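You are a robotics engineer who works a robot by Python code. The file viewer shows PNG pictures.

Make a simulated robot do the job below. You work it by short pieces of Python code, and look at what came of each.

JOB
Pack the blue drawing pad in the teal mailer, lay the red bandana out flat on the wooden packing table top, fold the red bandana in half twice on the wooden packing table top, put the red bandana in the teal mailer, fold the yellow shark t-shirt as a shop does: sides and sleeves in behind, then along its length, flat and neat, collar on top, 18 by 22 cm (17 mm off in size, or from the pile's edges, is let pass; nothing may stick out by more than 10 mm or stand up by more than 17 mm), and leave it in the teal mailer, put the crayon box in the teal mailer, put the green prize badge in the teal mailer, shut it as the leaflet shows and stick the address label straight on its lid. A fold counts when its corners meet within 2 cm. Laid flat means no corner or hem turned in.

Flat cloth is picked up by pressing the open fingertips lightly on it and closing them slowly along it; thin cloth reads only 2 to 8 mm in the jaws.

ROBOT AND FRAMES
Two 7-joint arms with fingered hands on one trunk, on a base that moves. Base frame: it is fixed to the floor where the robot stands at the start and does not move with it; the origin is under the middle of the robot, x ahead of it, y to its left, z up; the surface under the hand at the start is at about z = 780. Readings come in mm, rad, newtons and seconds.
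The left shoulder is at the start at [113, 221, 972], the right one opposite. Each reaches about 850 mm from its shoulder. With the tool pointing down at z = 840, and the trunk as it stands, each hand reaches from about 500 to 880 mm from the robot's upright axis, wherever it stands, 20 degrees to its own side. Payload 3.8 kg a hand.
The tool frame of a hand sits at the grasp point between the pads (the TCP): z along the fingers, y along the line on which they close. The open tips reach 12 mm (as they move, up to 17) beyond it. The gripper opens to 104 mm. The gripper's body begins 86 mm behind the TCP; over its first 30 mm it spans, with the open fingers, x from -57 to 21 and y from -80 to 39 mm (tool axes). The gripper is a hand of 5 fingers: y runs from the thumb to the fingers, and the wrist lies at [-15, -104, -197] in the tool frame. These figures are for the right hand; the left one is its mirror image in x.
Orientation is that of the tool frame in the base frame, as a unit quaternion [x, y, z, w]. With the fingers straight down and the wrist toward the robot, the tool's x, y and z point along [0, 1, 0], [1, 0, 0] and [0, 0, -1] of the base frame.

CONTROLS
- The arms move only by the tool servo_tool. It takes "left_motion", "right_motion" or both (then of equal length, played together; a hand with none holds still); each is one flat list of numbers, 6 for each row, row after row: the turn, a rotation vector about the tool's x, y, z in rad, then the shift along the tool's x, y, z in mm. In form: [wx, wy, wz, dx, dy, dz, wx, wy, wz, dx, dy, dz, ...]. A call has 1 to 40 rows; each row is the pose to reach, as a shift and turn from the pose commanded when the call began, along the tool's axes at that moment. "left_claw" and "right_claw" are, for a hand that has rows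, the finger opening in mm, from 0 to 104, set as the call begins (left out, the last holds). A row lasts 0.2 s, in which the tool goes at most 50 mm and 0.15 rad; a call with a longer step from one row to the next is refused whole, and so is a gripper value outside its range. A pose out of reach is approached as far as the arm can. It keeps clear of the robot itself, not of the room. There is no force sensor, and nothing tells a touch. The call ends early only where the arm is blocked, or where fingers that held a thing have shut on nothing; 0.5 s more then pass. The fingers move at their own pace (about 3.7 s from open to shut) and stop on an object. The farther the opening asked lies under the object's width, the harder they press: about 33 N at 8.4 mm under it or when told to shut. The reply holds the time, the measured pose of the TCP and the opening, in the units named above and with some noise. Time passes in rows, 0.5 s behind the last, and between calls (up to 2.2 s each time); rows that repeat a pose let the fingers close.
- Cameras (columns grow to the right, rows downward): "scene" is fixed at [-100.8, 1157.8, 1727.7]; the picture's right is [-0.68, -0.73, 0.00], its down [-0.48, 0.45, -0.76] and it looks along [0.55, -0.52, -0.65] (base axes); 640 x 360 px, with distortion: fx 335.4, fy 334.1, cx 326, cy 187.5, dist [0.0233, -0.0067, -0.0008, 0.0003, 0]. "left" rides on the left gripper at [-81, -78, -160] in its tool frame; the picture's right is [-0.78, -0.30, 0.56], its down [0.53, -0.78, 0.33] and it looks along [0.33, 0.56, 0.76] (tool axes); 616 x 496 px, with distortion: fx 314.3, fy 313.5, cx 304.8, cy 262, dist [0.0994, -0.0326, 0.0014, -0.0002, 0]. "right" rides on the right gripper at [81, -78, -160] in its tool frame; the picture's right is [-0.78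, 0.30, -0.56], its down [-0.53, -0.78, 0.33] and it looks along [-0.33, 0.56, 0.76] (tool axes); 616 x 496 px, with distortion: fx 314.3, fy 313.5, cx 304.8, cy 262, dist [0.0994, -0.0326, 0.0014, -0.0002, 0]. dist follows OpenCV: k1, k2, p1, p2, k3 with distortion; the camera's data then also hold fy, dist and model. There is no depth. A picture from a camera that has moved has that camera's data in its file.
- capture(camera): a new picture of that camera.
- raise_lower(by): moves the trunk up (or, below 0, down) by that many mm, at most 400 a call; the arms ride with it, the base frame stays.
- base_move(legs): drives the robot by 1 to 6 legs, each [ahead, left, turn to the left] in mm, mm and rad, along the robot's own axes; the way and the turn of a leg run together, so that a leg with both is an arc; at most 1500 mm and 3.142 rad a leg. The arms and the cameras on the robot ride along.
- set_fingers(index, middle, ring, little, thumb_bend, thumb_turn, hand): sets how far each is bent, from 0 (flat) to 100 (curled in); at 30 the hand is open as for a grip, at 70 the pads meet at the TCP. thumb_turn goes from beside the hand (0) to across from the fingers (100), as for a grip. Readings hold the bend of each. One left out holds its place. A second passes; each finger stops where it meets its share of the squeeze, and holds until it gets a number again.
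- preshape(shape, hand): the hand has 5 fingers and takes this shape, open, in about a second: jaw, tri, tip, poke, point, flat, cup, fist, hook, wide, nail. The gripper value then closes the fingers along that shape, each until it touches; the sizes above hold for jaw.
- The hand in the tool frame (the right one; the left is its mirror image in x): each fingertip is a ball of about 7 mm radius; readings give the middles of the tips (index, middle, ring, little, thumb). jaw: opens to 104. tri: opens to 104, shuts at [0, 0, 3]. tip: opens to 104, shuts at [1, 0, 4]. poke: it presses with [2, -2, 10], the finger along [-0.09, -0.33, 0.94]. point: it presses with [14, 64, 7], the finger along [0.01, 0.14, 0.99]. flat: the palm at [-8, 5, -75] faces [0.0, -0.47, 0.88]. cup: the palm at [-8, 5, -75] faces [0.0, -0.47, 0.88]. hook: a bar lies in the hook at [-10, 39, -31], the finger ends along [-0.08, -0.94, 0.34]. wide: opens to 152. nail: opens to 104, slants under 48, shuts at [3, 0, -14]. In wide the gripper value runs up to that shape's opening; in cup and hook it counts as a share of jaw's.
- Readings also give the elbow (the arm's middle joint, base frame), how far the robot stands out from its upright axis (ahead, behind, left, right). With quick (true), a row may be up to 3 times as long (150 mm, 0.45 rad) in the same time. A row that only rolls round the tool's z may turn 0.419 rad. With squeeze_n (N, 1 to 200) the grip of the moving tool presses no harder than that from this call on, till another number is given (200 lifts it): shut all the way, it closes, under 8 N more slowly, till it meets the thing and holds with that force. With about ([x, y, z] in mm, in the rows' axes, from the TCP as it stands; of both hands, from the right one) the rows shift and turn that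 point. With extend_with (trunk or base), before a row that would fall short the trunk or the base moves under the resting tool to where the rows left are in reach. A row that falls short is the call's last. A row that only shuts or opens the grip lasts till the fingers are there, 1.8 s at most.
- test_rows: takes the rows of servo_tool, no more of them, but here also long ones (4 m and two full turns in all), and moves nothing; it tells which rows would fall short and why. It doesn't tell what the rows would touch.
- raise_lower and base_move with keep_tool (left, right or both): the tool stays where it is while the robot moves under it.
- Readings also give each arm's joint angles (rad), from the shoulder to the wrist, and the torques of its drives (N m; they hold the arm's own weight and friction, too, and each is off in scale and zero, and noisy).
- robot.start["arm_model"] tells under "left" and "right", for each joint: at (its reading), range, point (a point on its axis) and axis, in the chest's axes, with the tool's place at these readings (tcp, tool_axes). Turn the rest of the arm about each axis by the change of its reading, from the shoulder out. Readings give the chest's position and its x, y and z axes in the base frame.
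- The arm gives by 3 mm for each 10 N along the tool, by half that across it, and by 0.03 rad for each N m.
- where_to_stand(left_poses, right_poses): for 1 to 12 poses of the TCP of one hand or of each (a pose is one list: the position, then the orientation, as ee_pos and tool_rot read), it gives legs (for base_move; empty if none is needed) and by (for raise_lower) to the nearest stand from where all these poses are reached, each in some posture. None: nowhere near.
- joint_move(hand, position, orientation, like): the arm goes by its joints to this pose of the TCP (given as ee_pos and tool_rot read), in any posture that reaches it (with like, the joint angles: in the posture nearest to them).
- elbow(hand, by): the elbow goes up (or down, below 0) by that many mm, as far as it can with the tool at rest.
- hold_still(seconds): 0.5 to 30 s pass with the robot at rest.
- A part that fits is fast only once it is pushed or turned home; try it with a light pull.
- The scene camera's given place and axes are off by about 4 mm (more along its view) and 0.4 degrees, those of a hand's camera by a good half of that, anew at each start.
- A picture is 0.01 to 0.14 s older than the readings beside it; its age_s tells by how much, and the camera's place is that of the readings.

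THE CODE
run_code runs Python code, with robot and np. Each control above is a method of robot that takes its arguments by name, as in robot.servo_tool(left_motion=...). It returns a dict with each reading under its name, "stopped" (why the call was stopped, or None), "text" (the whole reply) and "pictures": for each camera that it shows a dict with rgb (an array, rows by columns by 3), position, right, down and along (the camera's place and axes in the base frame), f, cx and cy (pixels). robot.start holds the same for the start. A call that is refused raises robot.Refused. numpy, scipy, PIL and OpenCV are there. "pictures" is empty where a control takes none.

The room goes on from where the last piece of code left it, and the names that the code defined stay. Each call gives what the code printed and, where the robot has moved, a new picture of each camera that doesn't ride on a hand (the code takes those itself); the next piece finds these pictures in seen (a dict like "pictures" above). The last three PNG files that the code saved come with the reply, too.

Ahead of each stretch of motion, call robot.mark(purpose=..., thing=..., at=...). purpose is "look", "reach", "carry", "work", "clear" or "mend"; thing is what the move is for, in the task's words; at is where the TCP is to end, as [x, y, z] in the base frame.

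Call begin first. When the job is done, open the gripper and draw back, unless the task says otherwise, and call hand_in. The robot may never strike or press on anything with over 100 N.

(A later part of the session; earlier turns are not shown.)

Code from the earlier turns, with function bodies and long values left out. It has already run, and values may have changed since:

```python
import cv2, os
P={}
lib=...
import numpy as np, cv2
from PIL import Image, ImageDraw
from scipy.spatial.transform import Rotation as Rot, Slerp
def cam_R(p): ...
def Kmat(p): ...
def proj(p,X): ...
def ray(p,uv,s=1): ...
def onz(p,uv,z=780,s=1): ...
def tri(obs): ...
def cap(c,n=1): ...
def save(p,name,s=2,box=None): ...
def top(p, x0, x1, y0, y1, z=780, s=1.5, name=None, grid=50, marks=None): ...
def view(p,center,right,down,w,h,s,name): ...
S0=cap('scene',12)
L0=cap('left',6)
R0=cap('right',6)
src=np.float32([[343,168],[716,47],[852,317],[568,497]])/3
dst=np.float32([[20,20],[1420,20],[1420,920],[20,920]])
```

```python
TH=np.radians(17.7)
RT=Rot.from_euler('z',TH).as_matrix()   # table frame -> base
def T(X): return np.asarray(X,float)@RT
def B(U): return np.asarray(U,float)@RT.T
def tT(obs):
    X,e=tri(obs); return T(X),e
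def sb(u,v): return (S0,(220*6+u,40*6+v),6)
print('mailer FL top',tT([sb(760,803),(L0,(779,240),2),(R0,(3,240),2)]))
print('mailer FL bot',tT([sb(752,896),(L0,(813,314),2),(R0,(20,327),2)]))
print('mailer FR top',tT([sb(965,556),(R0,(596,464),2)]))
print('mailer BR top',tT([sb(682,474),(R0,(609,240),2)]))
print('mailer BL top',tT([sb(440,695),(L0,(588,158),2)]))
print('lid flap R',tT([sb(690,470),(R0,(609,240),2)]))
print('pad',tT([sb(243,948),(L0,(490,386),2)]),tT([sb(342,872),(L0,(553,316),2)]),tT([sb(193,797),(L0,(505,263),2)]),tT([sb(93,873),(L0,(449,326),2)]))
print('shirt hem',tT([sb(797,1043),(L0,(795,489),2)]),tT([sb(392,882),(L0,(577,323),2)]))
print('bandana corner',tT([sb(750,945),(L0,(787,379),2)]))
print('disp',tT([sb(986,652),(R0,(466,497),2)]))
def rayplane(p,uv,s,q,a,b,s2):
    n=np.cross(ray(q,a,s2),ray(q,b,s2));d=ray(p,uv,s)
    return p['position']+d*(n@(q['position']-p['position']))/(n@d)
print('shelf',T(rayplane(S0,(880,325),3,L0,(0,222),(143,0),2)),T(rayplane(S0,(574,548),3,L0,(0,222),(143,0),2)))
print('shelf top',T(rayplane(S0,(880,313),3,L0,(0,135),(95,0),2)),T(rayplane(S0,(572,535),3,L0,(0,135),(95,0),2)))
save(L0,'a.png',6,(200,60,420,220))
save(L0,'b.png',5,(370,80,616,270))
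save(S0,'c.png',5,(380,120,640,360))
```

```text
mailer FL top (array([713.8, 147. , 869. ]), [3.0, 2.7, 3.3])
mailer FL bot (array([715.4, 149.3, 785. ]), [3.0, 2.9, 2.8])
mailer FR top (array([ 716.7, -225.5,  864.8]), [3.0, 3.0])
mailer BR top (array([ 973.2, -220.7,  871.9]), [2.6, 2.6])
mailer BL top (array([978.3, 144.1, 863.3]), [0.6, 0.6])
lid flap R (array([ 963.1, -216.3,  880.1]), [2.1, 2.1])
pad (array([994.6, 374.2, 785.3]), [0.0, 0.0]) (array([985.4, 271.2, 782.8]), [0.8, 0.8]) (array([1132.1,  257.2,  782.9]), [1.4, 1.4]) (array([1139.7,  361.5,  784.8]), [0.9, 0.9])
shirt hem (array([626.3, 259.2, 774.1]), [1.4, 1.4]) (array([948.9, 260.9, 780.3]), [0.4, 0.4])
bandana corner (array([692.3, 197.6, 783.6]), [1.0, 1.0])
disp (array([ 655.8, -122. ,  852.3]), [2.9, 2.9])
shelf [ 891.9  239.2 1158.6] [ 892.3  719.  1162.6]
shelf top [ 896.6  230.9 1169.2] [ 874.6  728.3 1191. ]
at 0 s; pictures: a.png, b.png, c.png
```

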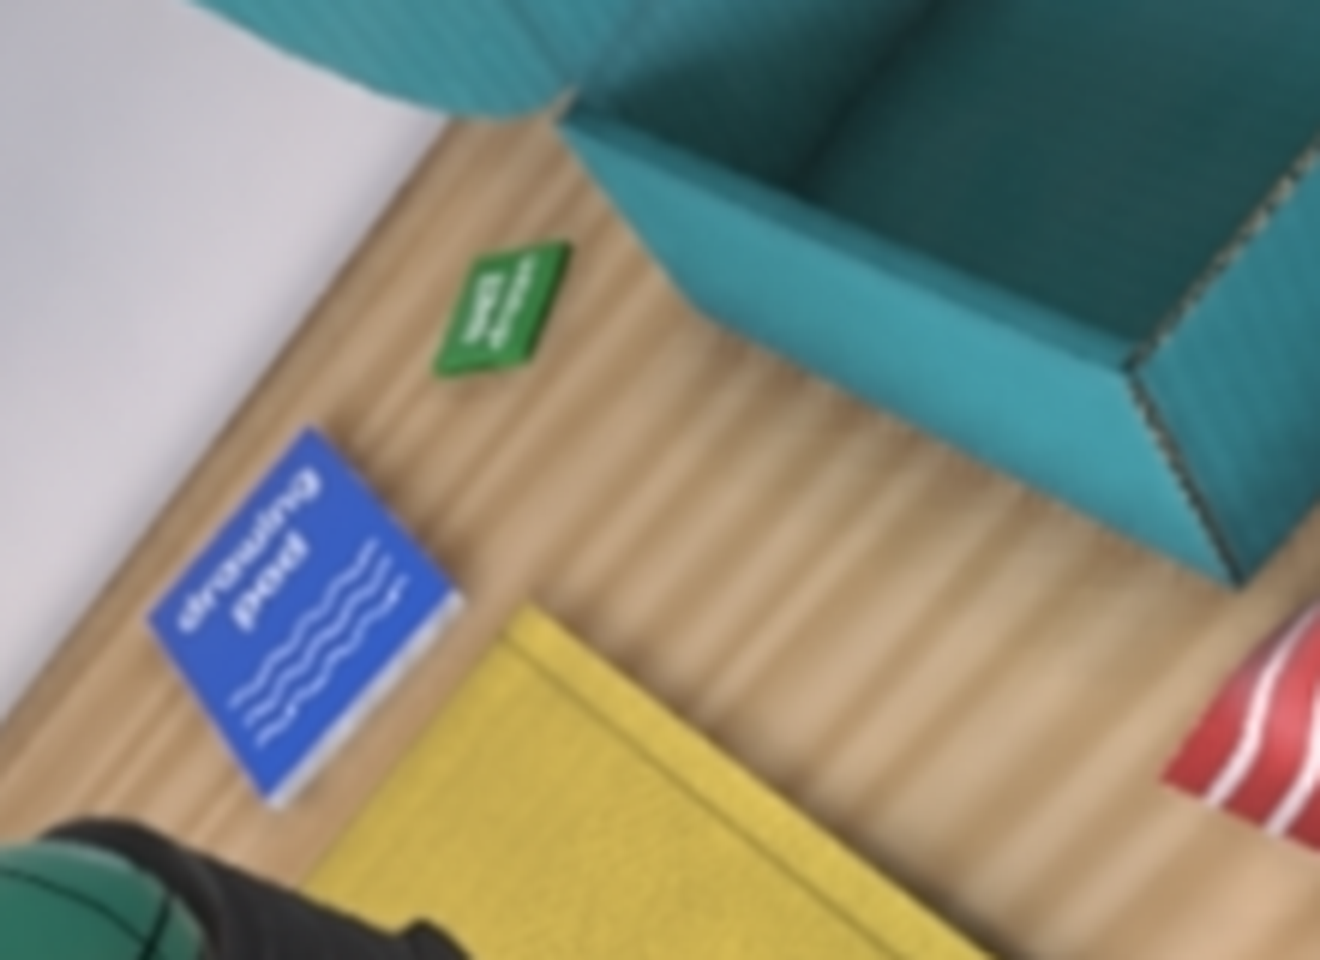

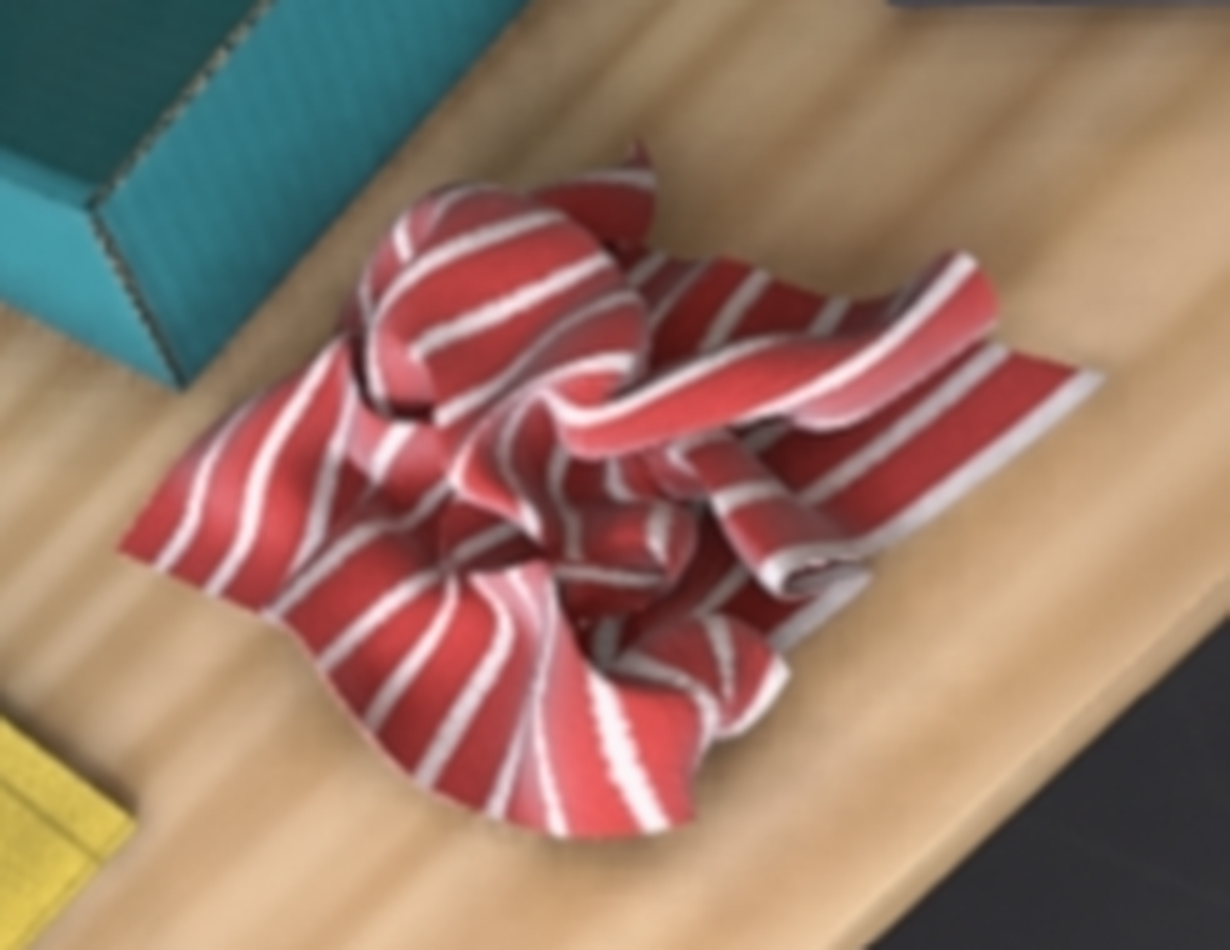

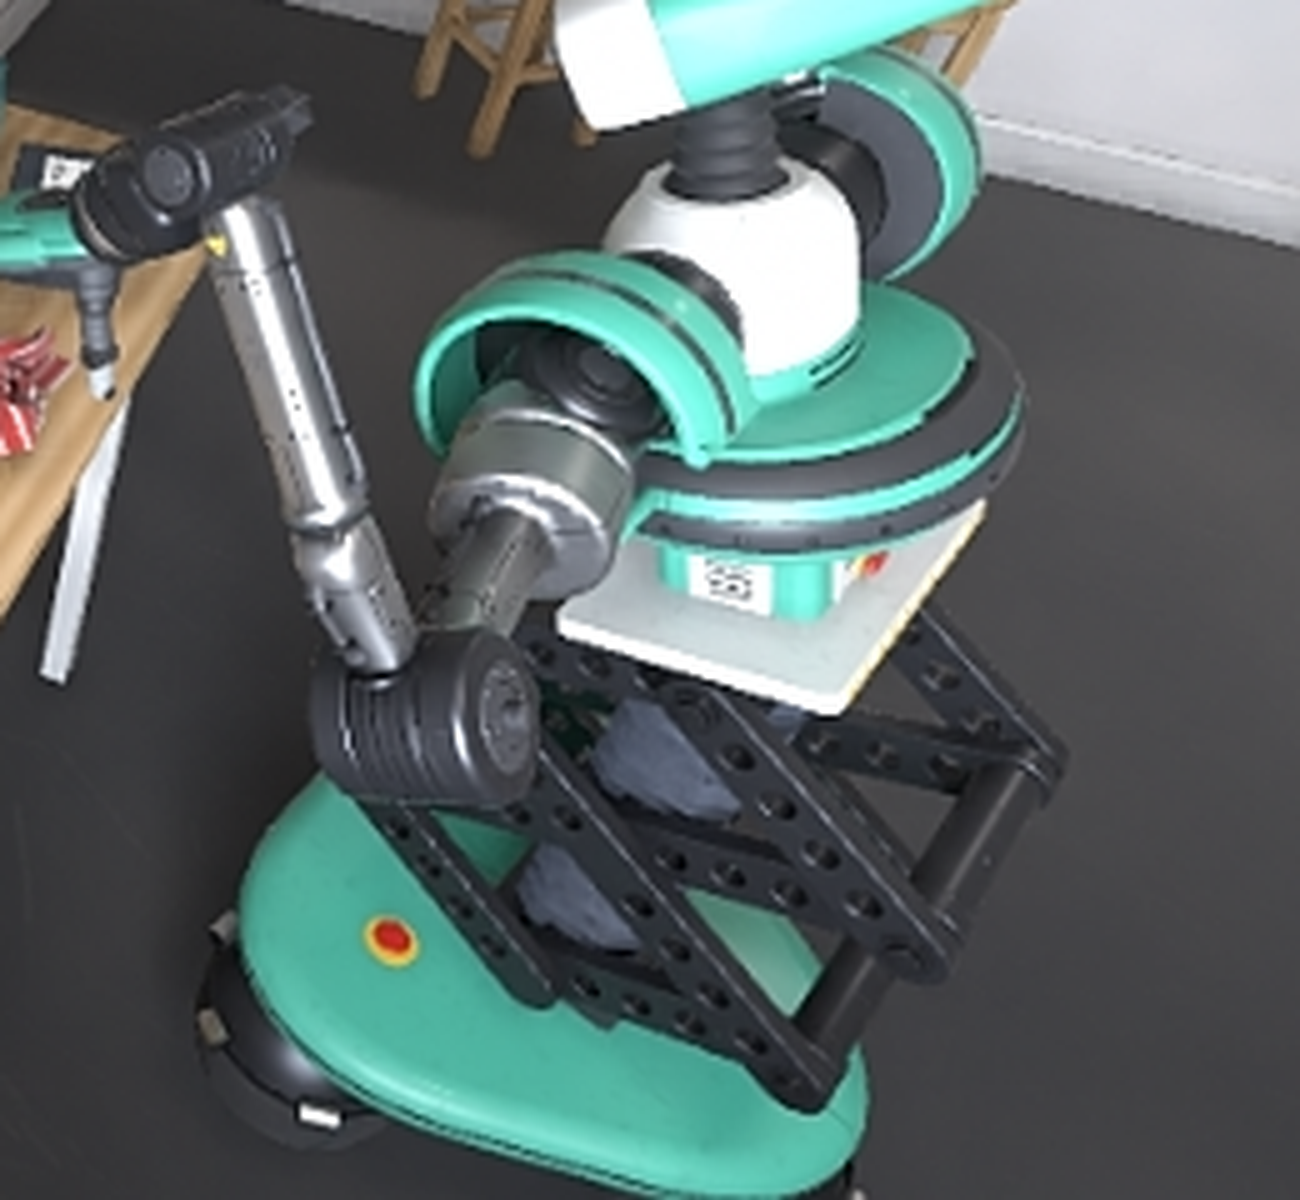

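```python
lib2=r'''
TH=np.radians(17.7)
RT=Rot.from_euler('z',TH).as_matrix()
def T(X): return np.asarray(X,float)@RT
def B(U): return np.asarray(U,float)@RT.T
R_DOWN=np.array([[0,1,0],[1,0,0],[0,0,-1.]]).T
def ori(yaw=0,pitch=0,roll=0):
    # table frame. yaw: tool y heading (deg, to the left); pitch>0: fingers point forward (along tool y), wrist sinks; roll: about tool y
    return Rot.from_euler('z',yaw,degrees=True).as_matrix()@R_DOWN@Rot.from_euler('y',roll,degrees=True).as_matrix()@Rot.from_euler('x',-pitch,degrees=True).as_matrix()
def pose7(p,R): return list(B(p))+list(Rot.from_matrix(RT@R).as_quat())
AM=robot.start['arm_model']
def fk(h,q):
    m=AM[h];R=np.eye(3);t=np.zeros(3);pts=[];axs=[]
    for i in range(7):
        a=np.array(m['axis'][i]);a/=np.linalg.norm(a);c=np.array(m['point'][i])
        pts.append(R@c+t);axs.append(R@a)
        Ri=Rot.from_rotvec(a*(q[i]-m['at'][i])).as_matrix()
        t=t+R@(c-Ri@c);R=R@Ri
    return R@np.array(m['tcp'])+t, R@np.array(m['tool_axes']).T, np.array(pts), np.array(axs)
def topT(p,u0,u1,v0,v1,z=780,s=1.5,name=None,grid=50,marks=None):
    return top(camT(p),u0,u1,v0,v1,z,s,name,grid,marks)
def camT(p):
    if p.get('T'): return p
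    q=dict(p);q['T']=True
    for k in ['position','right','down','along']: q[k]=T(p[k])
    return q
'''
open('lib2.py','w').write(lib2); exec(lib2)
print(ori(0,20,0)[:,2].round(2).tolist(), ori(-90,0,-30)[:,2].round(2).tolist(), ori(-90,0,30)[:,2].round(2).tolist())
for h in ['left','right']:
    p,R,pts,axs=fk(h,AM[h]['at'])
    print(np.linalg.norm(pts[3]-pts[1]),np.linalg.norm(pts[5]-pts[3]),(pts[5]-p)@R,(pts[6]-p)@R)
for roll in [0,15,30,45]:
  for yaw in [-90]:
    g=pose7([1050,315,786],ori(yaw,0,roll))
    try: print(roll,robot.where_to_stand(left_poses=[g])['text'])
    except Exception as e: print(e)
topT(S0,450,1200,-300,760,name='a.png',s=1.4)
topT(L0,450,1200,-300,760,name='b.png',s=1.4)
```

```text
[0.34, 0.0, -0.94] [-0.5, -0.0, -0.87] [0.5, 0.0, -0.87]
293.4865414290747 329.315001176685 [  14.9 -104.4 -197.2] [  15.   -71.4 -153.3]
293.5849110564097 329.28641028745784 [ -15.  -104.4 -197.2] [ -15.   -71.3 -153.3]
0 legs: [[150.0, 375.0, 0.0], [0.0, 0.0, -0.524]]
by: 0.0
15 legs: [[150.0, 375.0, 0.0], [0.0, 0.0, -0.524]]
by: 0.0
30 legs: [[225.0, 225.0, 0.0]]
by: 0.0
45 legs: [[225.0, 225.0, 0.0]]
by: 0.0
at 0 s; pictures: scene, a.png, b.png
```

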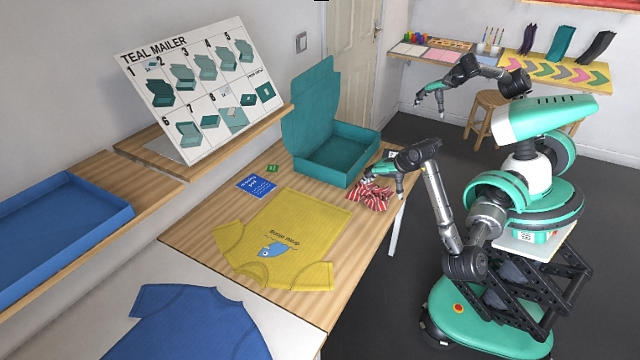

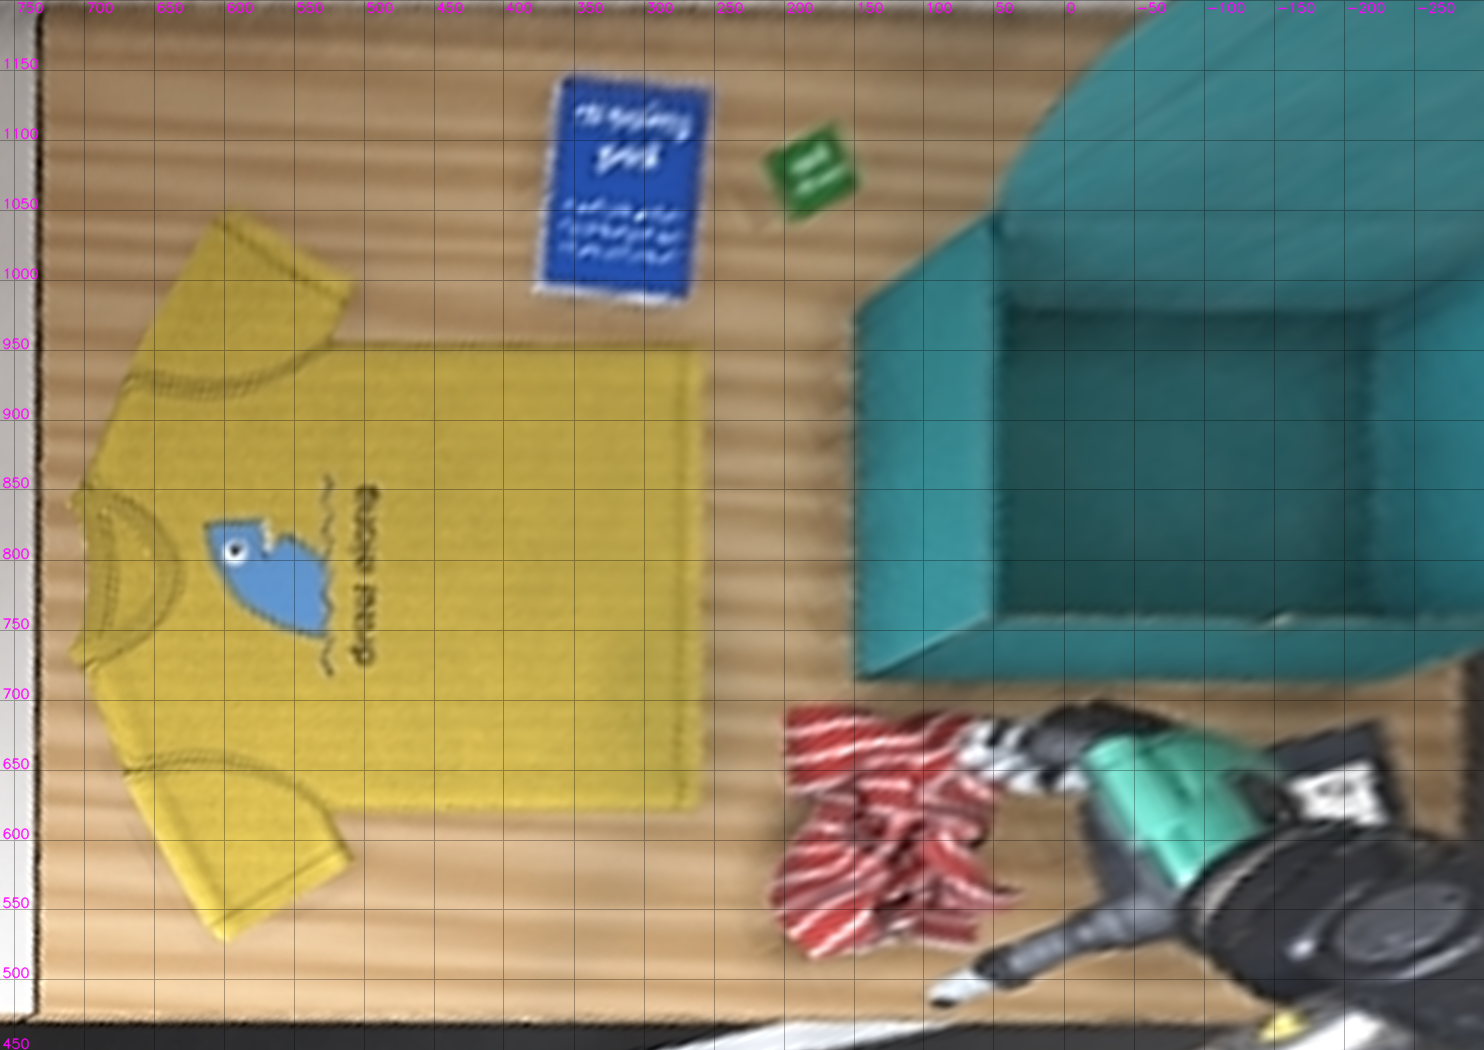

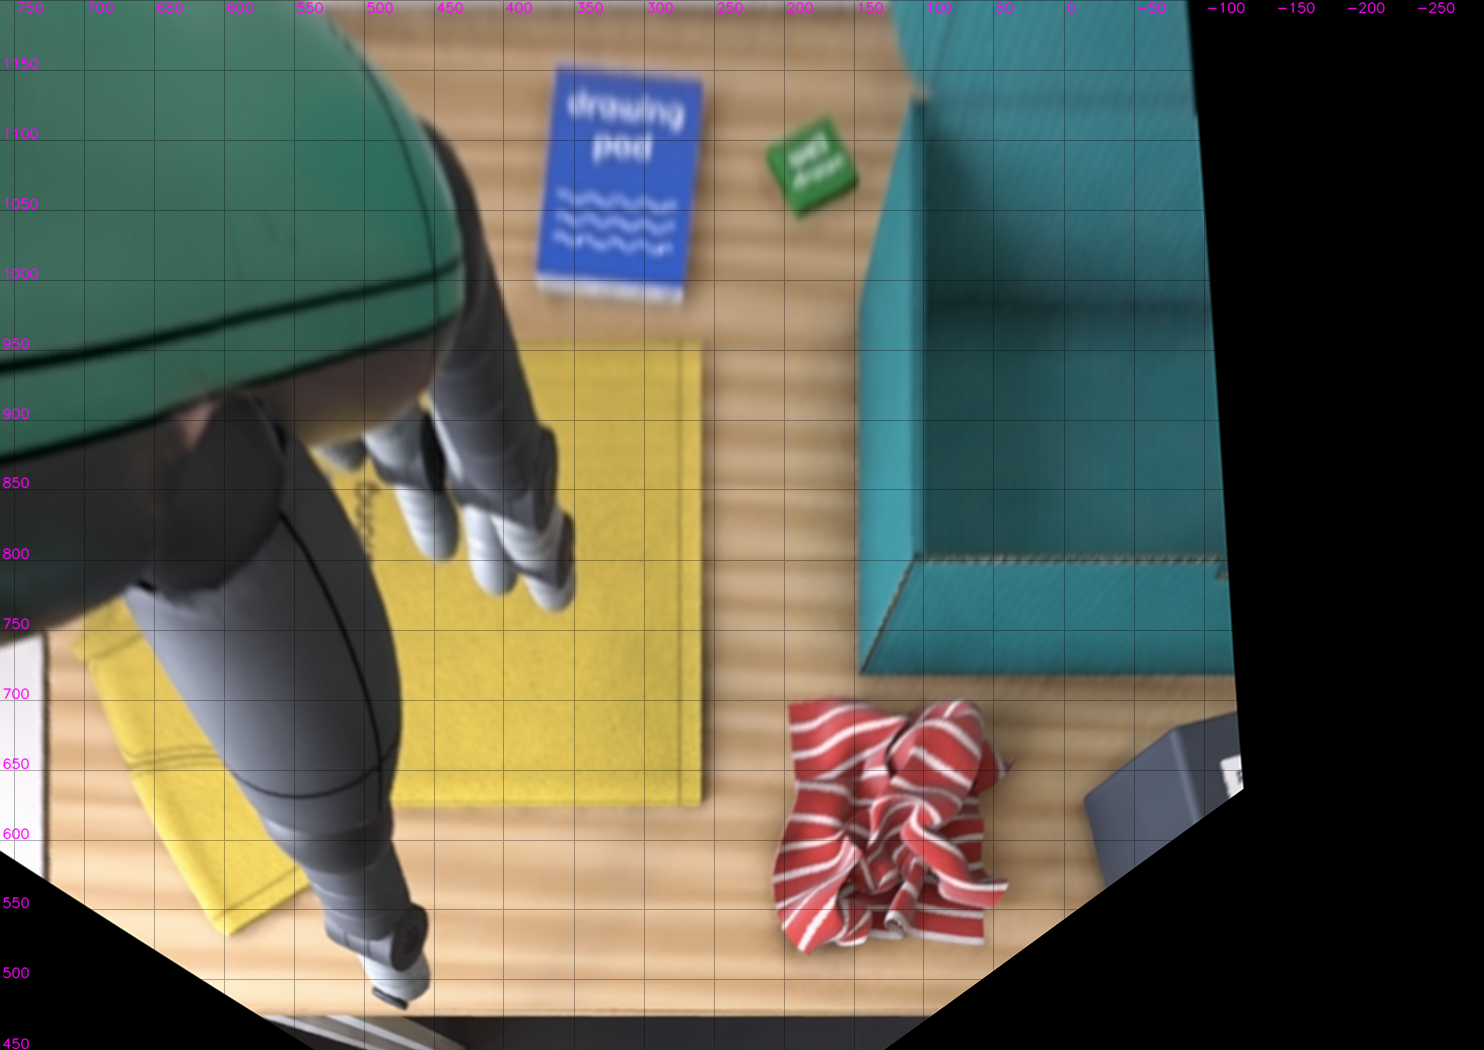

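```python
def sc(u,v,z): return onz(S0,(380*5+u,120*5+v),z,5)
for z in [650,700,750,800]:
    print(z,sc(558,625,z),sc(838,700,z),sc(987,505,z))
for z in [450,500,550,600]:
    print('scissor',z,sc(925,960,z),sc(1055,765,z))
for z in [150,200,250]:
    print('base',z,sc(240,900,z),sc(330,775,z),sc(390,938,z),sc(865,1120,z))
# overlay planes x=150,200,250 on the mid plane
im=np.array(save(S0,'c.png',5,(380,60,640,360)))
for y,col in [(0,(255,0,0)),(150,(255,255,0))]:
  for x in [100,150,200,250]:
    uv=(proj(S0,[[x,y,z] for z in [600,700,740,780,850,950]])-[380,60]+.5)*5
    cv2.polylines(im,[uv.astype(np.int32)],False,col,1)
    for q in uv: cv2.circle(im,tuple(q.astype(int)),3,col,-1)
Image.fromarray(im).save('c.png')
```

```text
650 [ 87.4  60.5 650. ] [-95.3 -26.6 650. ] [-100.3 -338.8  650. ]
700 [ 78.7 111.4 700. ] [-95.5  28.4 700. ] [-100.3 -269.4  700. ]
750 [ 70.  162.3 750. ] [-95.8  83.3 750. ] [-100.4 -199.9  750. ]
800 [ 61.2 213.2 800. ] [-96.1 138.3 800. ] [-100.4 -130.5  800. ]
scissor 450 [-242.2  -27.6  450. ] [-251.6 -312.   450. ]
scissor 500 [-236.7   18.8  500. ] [-245.7 -254.5  500. ]
scissor 550 [-231.2   65.2  550. ] [-239.8 -197.   550. ]
scissor 600 [-225.6  111.6  600. ] [-233.9 -139.5  600. ]
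base 150 [223.5 137.5 150. ] [243.5 -64.2 150. ] [ 96.5  62.6 150. ] [-296.   -94.5  150. ]
base 200 [213.2 169.8 200. ] [232.5 -25.4 200. ] [ 90.2  97.3 200. ] [-289.8  -54.8  200. ]
base 250 [203.  202.2 250. ] [221.6  13.3 250. ] [ 84. 132. 250.] [-283.6  -15.2  250. ]
at 0 s; pictures: c.png
```

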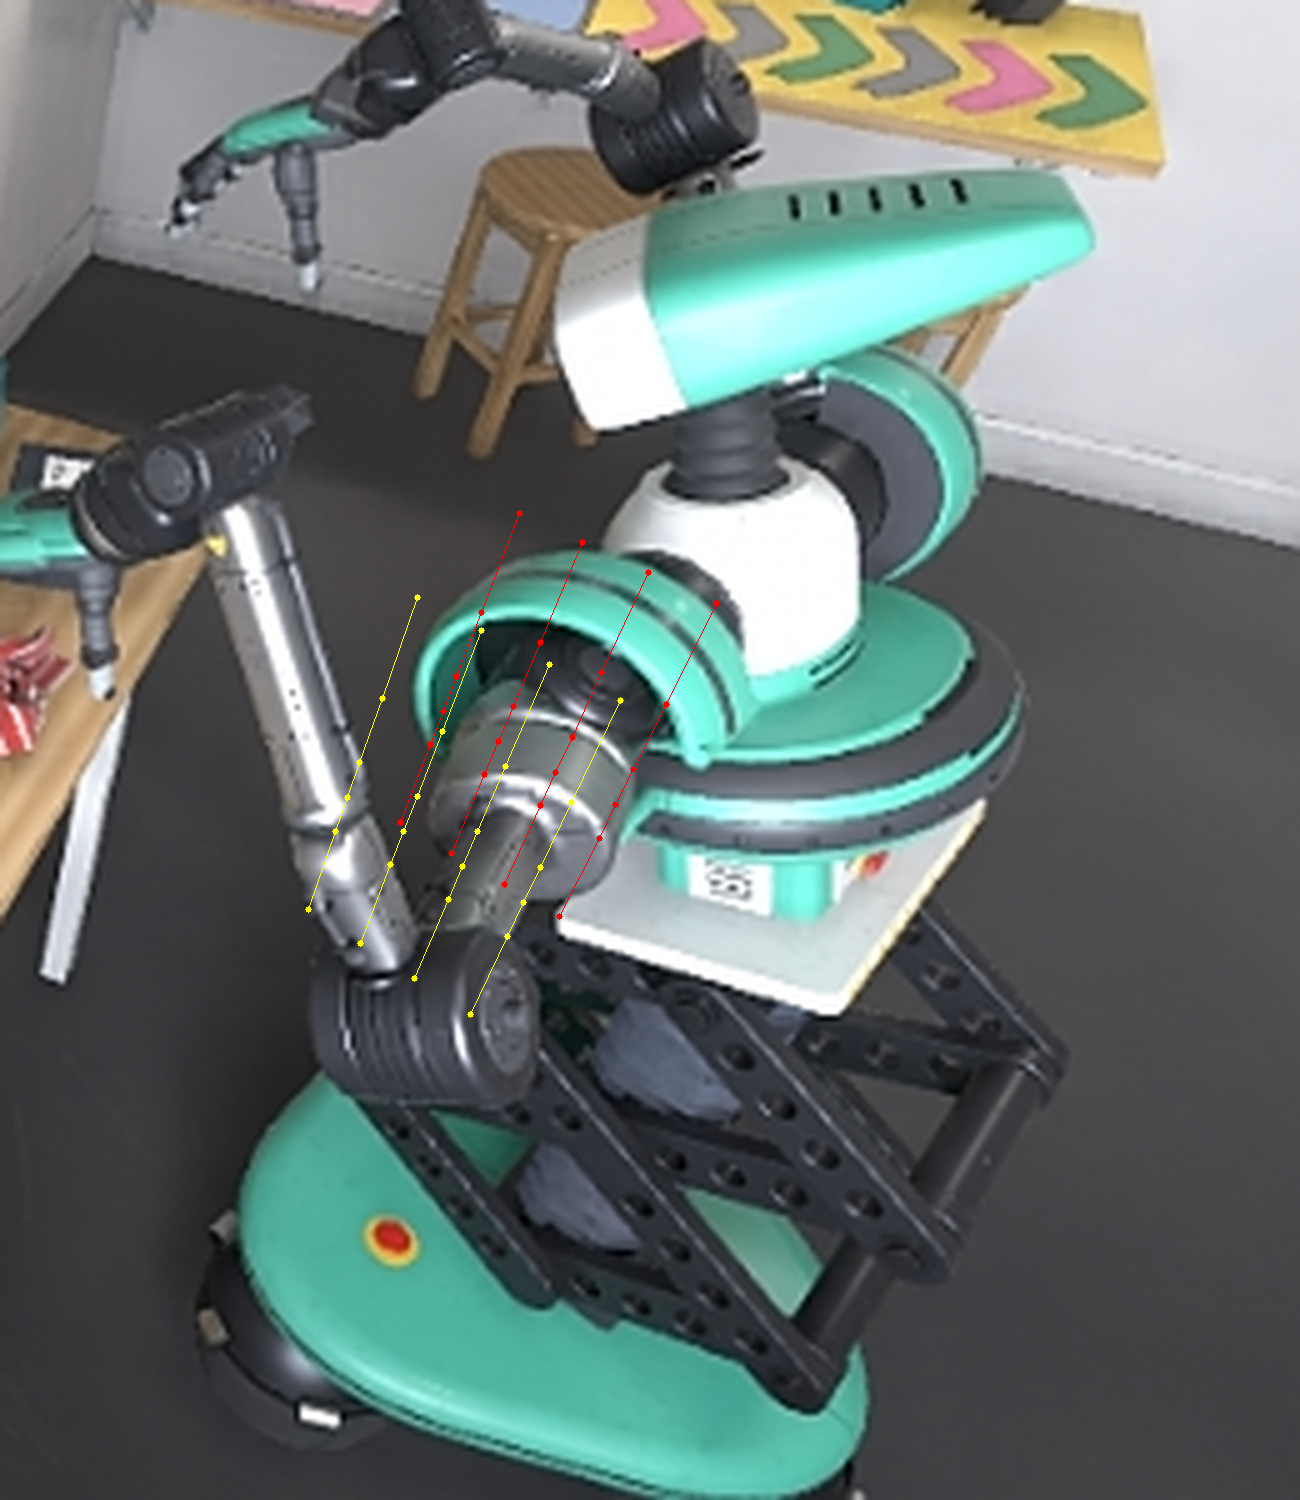

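```python
lib3=r'''
from scipy.interpolate import PchipInterpolator, CubicSpline
from scipy.spatial.transform import RotationSpline
ST={'r':robot.start}; CMD={}
def meas(h,r=None):
    r=r or ST['r']
    return T(r[h+'_ee_pos']), RT.T@Rot.from_quat(r[h+'_tool_rot']).as_matrix()
def rd(n=1):
    rs=[robot.capture(camera='scene') for i in range(n)]
    if 'left_ee_pos' in rs[-1]: ST['r']=rs[-1]
    return rs
def sync(hs=('left','right'),n=6):
    rs=[r for r in rd(n) if 'left_ee_pos' in r] or [ST['r']]
    for h in hs:
        CMD[h]=(np.mean([meas(h,r)[0] for r in rs],0),Rot.from_matrix(np.array([meas(h,r)[1] for r in rs])).mean().as_matrix())
def ypr(R):
    a=Rot.from_matrix(R@R_DOWN.T).as_euler('ZXY',degrees=True)
    return np.array([a[0],-a[2],a[1]])
def rep(hs=('left','right'),tq=False):
    r=ST['r']
    b=r['robot x, y, heading']
    print('t=%.1f stop=%s base'%(r['clock'],r.get('stopped')),T([b[0],b[1],0])[:2],round(np.degrees(b[2]-TH),1),'chest z',r['chest position'][2])
    for h in hs:
        p,R=meas(h)
        print(' ',h,p,'err',p-CMD[h][0],'ypr',ypr(R),'dR %.1f'%np.degrees(Rot.from_matrix(R@CMD[h][1].T).magnitude()),'gap',r[h+'_finger_gap'],'elbow',T(r[h+'_elbow']))
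        if tq: print('     q',np.round(r[h+'_joint angles'],2).tolist(),'tq',r[h+'_joint torques'],'bend',r[h+'_bend'])
def tips(h,r=None):
    r=r or ST['r'];p,R=meas(h,r); return p+np.array(r[h+'_fingertips'])@R.T
def mark(purpose,thing,at): robot.mark(purpose=purpose,thing=thing,at=[round(float(x),1) for x in B(at)])
def plan(W,v=200,w=0.6,acc=450,start=None,vend=None,lin=False):
    # W: {hand:[(p,R or None),...]} equal counts
    start=start or CMD
    hs=list(W);P={};Q={}
    for h in hs:
        ps=[start[h][0]];Rs=[start[h][1]]
        for x in W[h]:
            if not isinstance(x,tuple): x=(x,None)
            ps.append(np.array(x[0],float) if x[0] is not None else ps[-1]);Rs.append(x[1] if x[1] is not None else Rs[-1])
        P[h]=np.array(ps);Q[h]=Rot.from_matrix(np.array(Rs))
    k=v/w
    seg=np.max([np.maximum(np.linalg.norm(np.diff(P[h],axis=0),axis=1),k*(Q[h][:-1].inv()*Q[h][1:]).magnitude()) for h in hs],0)
    s=np.r_[0,np.cumsum(np.maximum(seg,1e-2))]
    sd=np.linspace(0,s[-1],600);F={}
    for h in hs:
        q=Q[h].as_quat()
        for i in range(1,len(q)):
            if q[i]@q[i-1]<0:q[i]=-q[i]
        if lin: F[h]=(lambda x,P=P[h]:np.stack([np.interp(x,s,P[:,i]) for i in range(3)],-1),lambda x,q=q:np.stack([np.interp(x,s,q[:,i]) for i in range(4)],-1))
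        else: F[h]=(PchipInterpolator(s,P[h]),PchipInterpolator(s,q))
    d=np.max([np.maximum(np.linalg.norm(np.diff(F[h][0](sd),axis=0),axis=1),k*(Rot.from_quat(F[h][1](sd[:-1])).inv()*Rot.from_quat(F[h][1](sd[1:]))).magnitude()) for h in hs],0)+1e-6
    L=np.r_[0,np.cumsum(d)];m=(L[1:]+L[:-1])/2
    vv=np.minimum(v,np.minimum(np.sqrt(2*acc*m),np.sqrt(2*acc*(L[-1]-m))))
    if vend: vv=np.minimum(vv,np.sqrt(vend[0]**2+2*acc*np.maximum(L[-1]-m-vend[1],0)))
    t=np.r_[0,np.cumsum(d/vv)]
    n=max(1,int(np.ceil(t[-1]/0.2)))
    si=np.interp(np.arange(1,n+1)/n*t[-1],t,sd)
    return {h:[(F[h][0](x),Rot.from_quat(F[h][1](x)).as_matrix()) for x in si] for h in hs}
def rows_of(h,tr,start=None):
    p0,R0_=(start or CMD)[h];o=[]
    for p,R in tr: o+=list(Rot.from_matrix(R0_.T@R).as_rotvec())+list(R0_.T@(p-p0))
    return [round(float(x),4) for x in o]
def play(TR,claw=None,hold=0,**kw):
    TR={h:list(t)+[t[-1]]*hold for h,t in TR.items()}
    n=len(next(iter(TR.values())));nc=int(np.ceil(n/40));ed=np.linspace(0,n,nc+1).round().astype(int)
    for a,b in zip(ed[:-1],ed[1:]):
        k=dict(kw)
        for h in TR:
            k[h+'_motion']=rows_of(h,TR[h][a:b])
            if claw and claw.get(h) is not None and a==0: k[h+'_claw']=float(claw[h])
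        r=robot.servo_tool(**k);ST['r']=r
        for h in TR: CMD[h]=TR[h][b-1]
        bad=[h for h in TR if np.linalg.norm(meas(h)[0]-CMD[h][0])>15]
        if r['stopped'] or bad:
            print('!!',r['stopped'],bad,r['text'][:500]); sync(list(TR)); return False
    return True
def go(left=None,right=None,lc=None,rc=None,v=200,w=0.6,acc=450,hold=0,vend=None,lin=False,**kw):
    W={h:x for h,x in [('left',left),('right',right)] if x is not None}
    return play(plan(W,v,w,acc,vend=vend,lin=lin),{'left':lc,'right':rc},hold,**kw)
def test(left=None,right=None,v=200,w=0.6):
    W={h:x for h,x in [('left',left),('right',right)] if x is not None}
    TR=plan(W,v,w);n=len(next(iter(TR.values())))
    idx=np.unique(np.linspace(0,n-1,min(n,40)).round().astype(int))
    r=robot.test_rows(**{h+'_motion':rows_of(h,[TR[h][i] for i in idx]) for h in TR})
    print(n,'rows:',r['text']);return r
def grip(lc=None,rc=None,n=1,**kw):
    TR={h:[CMD[h]]*n for h,c in [('left',lc),('right',rc)] if c is not None}
    return play(TR,{'left':lc,'right':rc},**kw)
def basepose(n=6):
    rs=[r for r in rd(n) if 'robot x, y, heading' in r] or [ST['r']]
    b=np.mean([r['robot x, y, heading'] for r in rs],0); return T([b[0],b[1],0])[:2],b[2]-TH
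def leg_to(p0,a0,p1,a1):
    # one leg (arc) from pose 0 to pose 1
    da=a1-a0;d=np.array(p1,float)-p0;c,s=np.cos(a0),np.sin(a0);d=np.array([c*d[0]+s*d[1],-s*d[0]+c*d[1]])
    if abs(da)>1e-4: d=np.linalg.solve(np.array([[np.sin(da),-(1-np.cos(da))],[1-np.cos(da),np.sin(da)]])/da,d)
    return [float(d[0]),float(d[1]),float(da)]
def drive(*poses,**kw):
    p0,a0=basepose();legs=[]
    for u,v,a in poses:
        a=a0 if a is None else np.radians(a);legs.append(leg_to(p0,a0,(u,v),a));p0,a0=np.array([u,v],float),a
    r=robot.base_move(legs=legs,**kw);ST['r']=r
    if r['stopped']: print('!!',r['text'][:400])
    sync();return r
'''
open('lib3.py','w').write(lib3); exec(lib3)
print(robot.capture(camera='scene').keys())
sync();rep()
mark('reach','blue drawing pad',[777,551,1040])
r=drive((285,200,None));print(r['text']);rep()
```

```text
dict_keys(['stopped', 'text', 'taken', 'pictures'])
t=0.0 stop=None base [ 0.9 -1.9] -17.7 chest z 986.7
  left [ 486.9  350.7 1039.9] err [0. 0. 0.] ypr [-17.9  -0.2   0.1] dR 0.0 gap 103.7 elbow [203.1 468.3 976.8]
  right [ 490.8  -86.4 1108. ] err [0. 0. 0.] ypr [-17.9  -0.    0.3] dR 0.0 gap 103.7 elbow [ 235.4 -331.3 1173. ]
clock: 2.4
left_ee_pos: [566.0, 759.3, 1041.0]
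left_tool_rot: [0.707, 0.707, 0.0, -0.001]
left_finger_gap: 103.7
left_shape: jaw
left_bend: [30.0, 30.0, 30.0, 30.0, 30.0, 97.0]
left_fingertips: [[-6.2, 57.3, 2.7], [11.1, 58.1, 4.5], [27.9, 60.0, -0.3], [42.6, 56.8, -19.0], [0.0, -59.0, 1.9]]
left_joint angles: [-0.967, 1.293, 2.278, 1.909, 1.782, -1.822, 0.124]
left_joint torques: [2.27, 1.58, 4.23, -0.73, -0.24, 0.9, 0.03]
left_elbow: [261.1, 786.0, 977.9]
right_ee_pos: [702.8, 343.5, 1109.1]
right_tool_rot: [0.708, 0.706, 0.003, -0.002]
right_finger_gap: 103.7
right_shape: jaw
right_bend: [30.0, 30.0, 30.0, 30.0, 30.0, 97.0]
right_fingertips: [[5.9, 57.7, 3.4], [-11.5, 59.4, 3.9], [-27.8, 59.0, 0.3], [-43.7, 56.9, -19.4], [-0.8, -59.2, 1.6]]
right_joint angles: [2.684, 0.178, -1.398, 1.408, -1.506, 1.772, -1.888]
right_joint torques: [9.96, 3.6, 5.91, -2.67, -0.71, -0.22, 0.11]
right_elbow: [536.0, 34.0, 1173.9]
trunk travel left (down, up): [-77.0, 379.0]
robot x, y, heading: [207.3, 277.4, 0.0]
stands out: [570.0, 350.0, 570.0, 330.0]
chest position: [285.3, 277.1, 986.6]
chest axes: [[0.9315, 0.0009, -0.3637], [-0.0005, 1.0, 0.001], [0.3637, -0.0008, 0.9315]]
t=2.4 stop=None base [281.8 201.2] -17.7 chest z 986.6
  left [ 770.1  551.3 1041. ] err [0. 0. 0.] ypr [-17.7  -0.1   0.1] dR 0.0 gap 103.7 elbow [487.7 669.4 977.9]
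  right [ 774.   113.6 1109.1] err [0. 0. 0.] ypr [-17.9   0.1   0.4] dR 0.0 gap 103.7 elbow [ 521.  -130.6 1173.9]
at 2 s; pictures: scene
```

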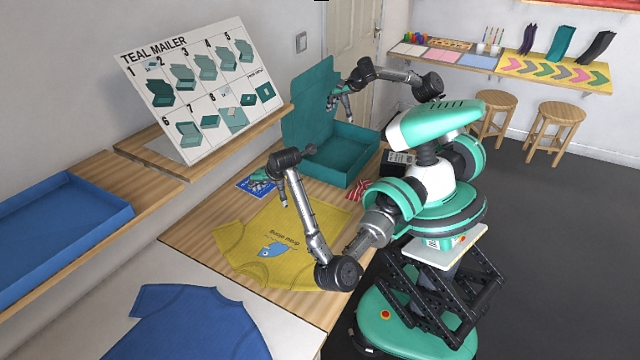

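```python
L1=cap('left',5);R1=cap('right',5);S1=cap('scene',8)
save(L1,'a.png');save(R1,'b.png');save(S1,'c.png',4,(180,30,520,330))
test(left=[([790,490,900],ori(-50)),([900,390,840],ori(-85,0,5)),([1055,315,825],ori(-95,0,5)),([1055,315,790],None)])
```

```text
18 rows: every row is in reach
left fingertips at the last pose, as now bent (base frame): [[917.0, 564.0, 786.0], [933.0, 566.0, 786.0], [950.0, 569.0, 792.0], [962.0, 575.0, 812.0], [897.0, 679.0, 787.0]]
at 2 s; pictures: scene, a.png, b.png, c.png
```

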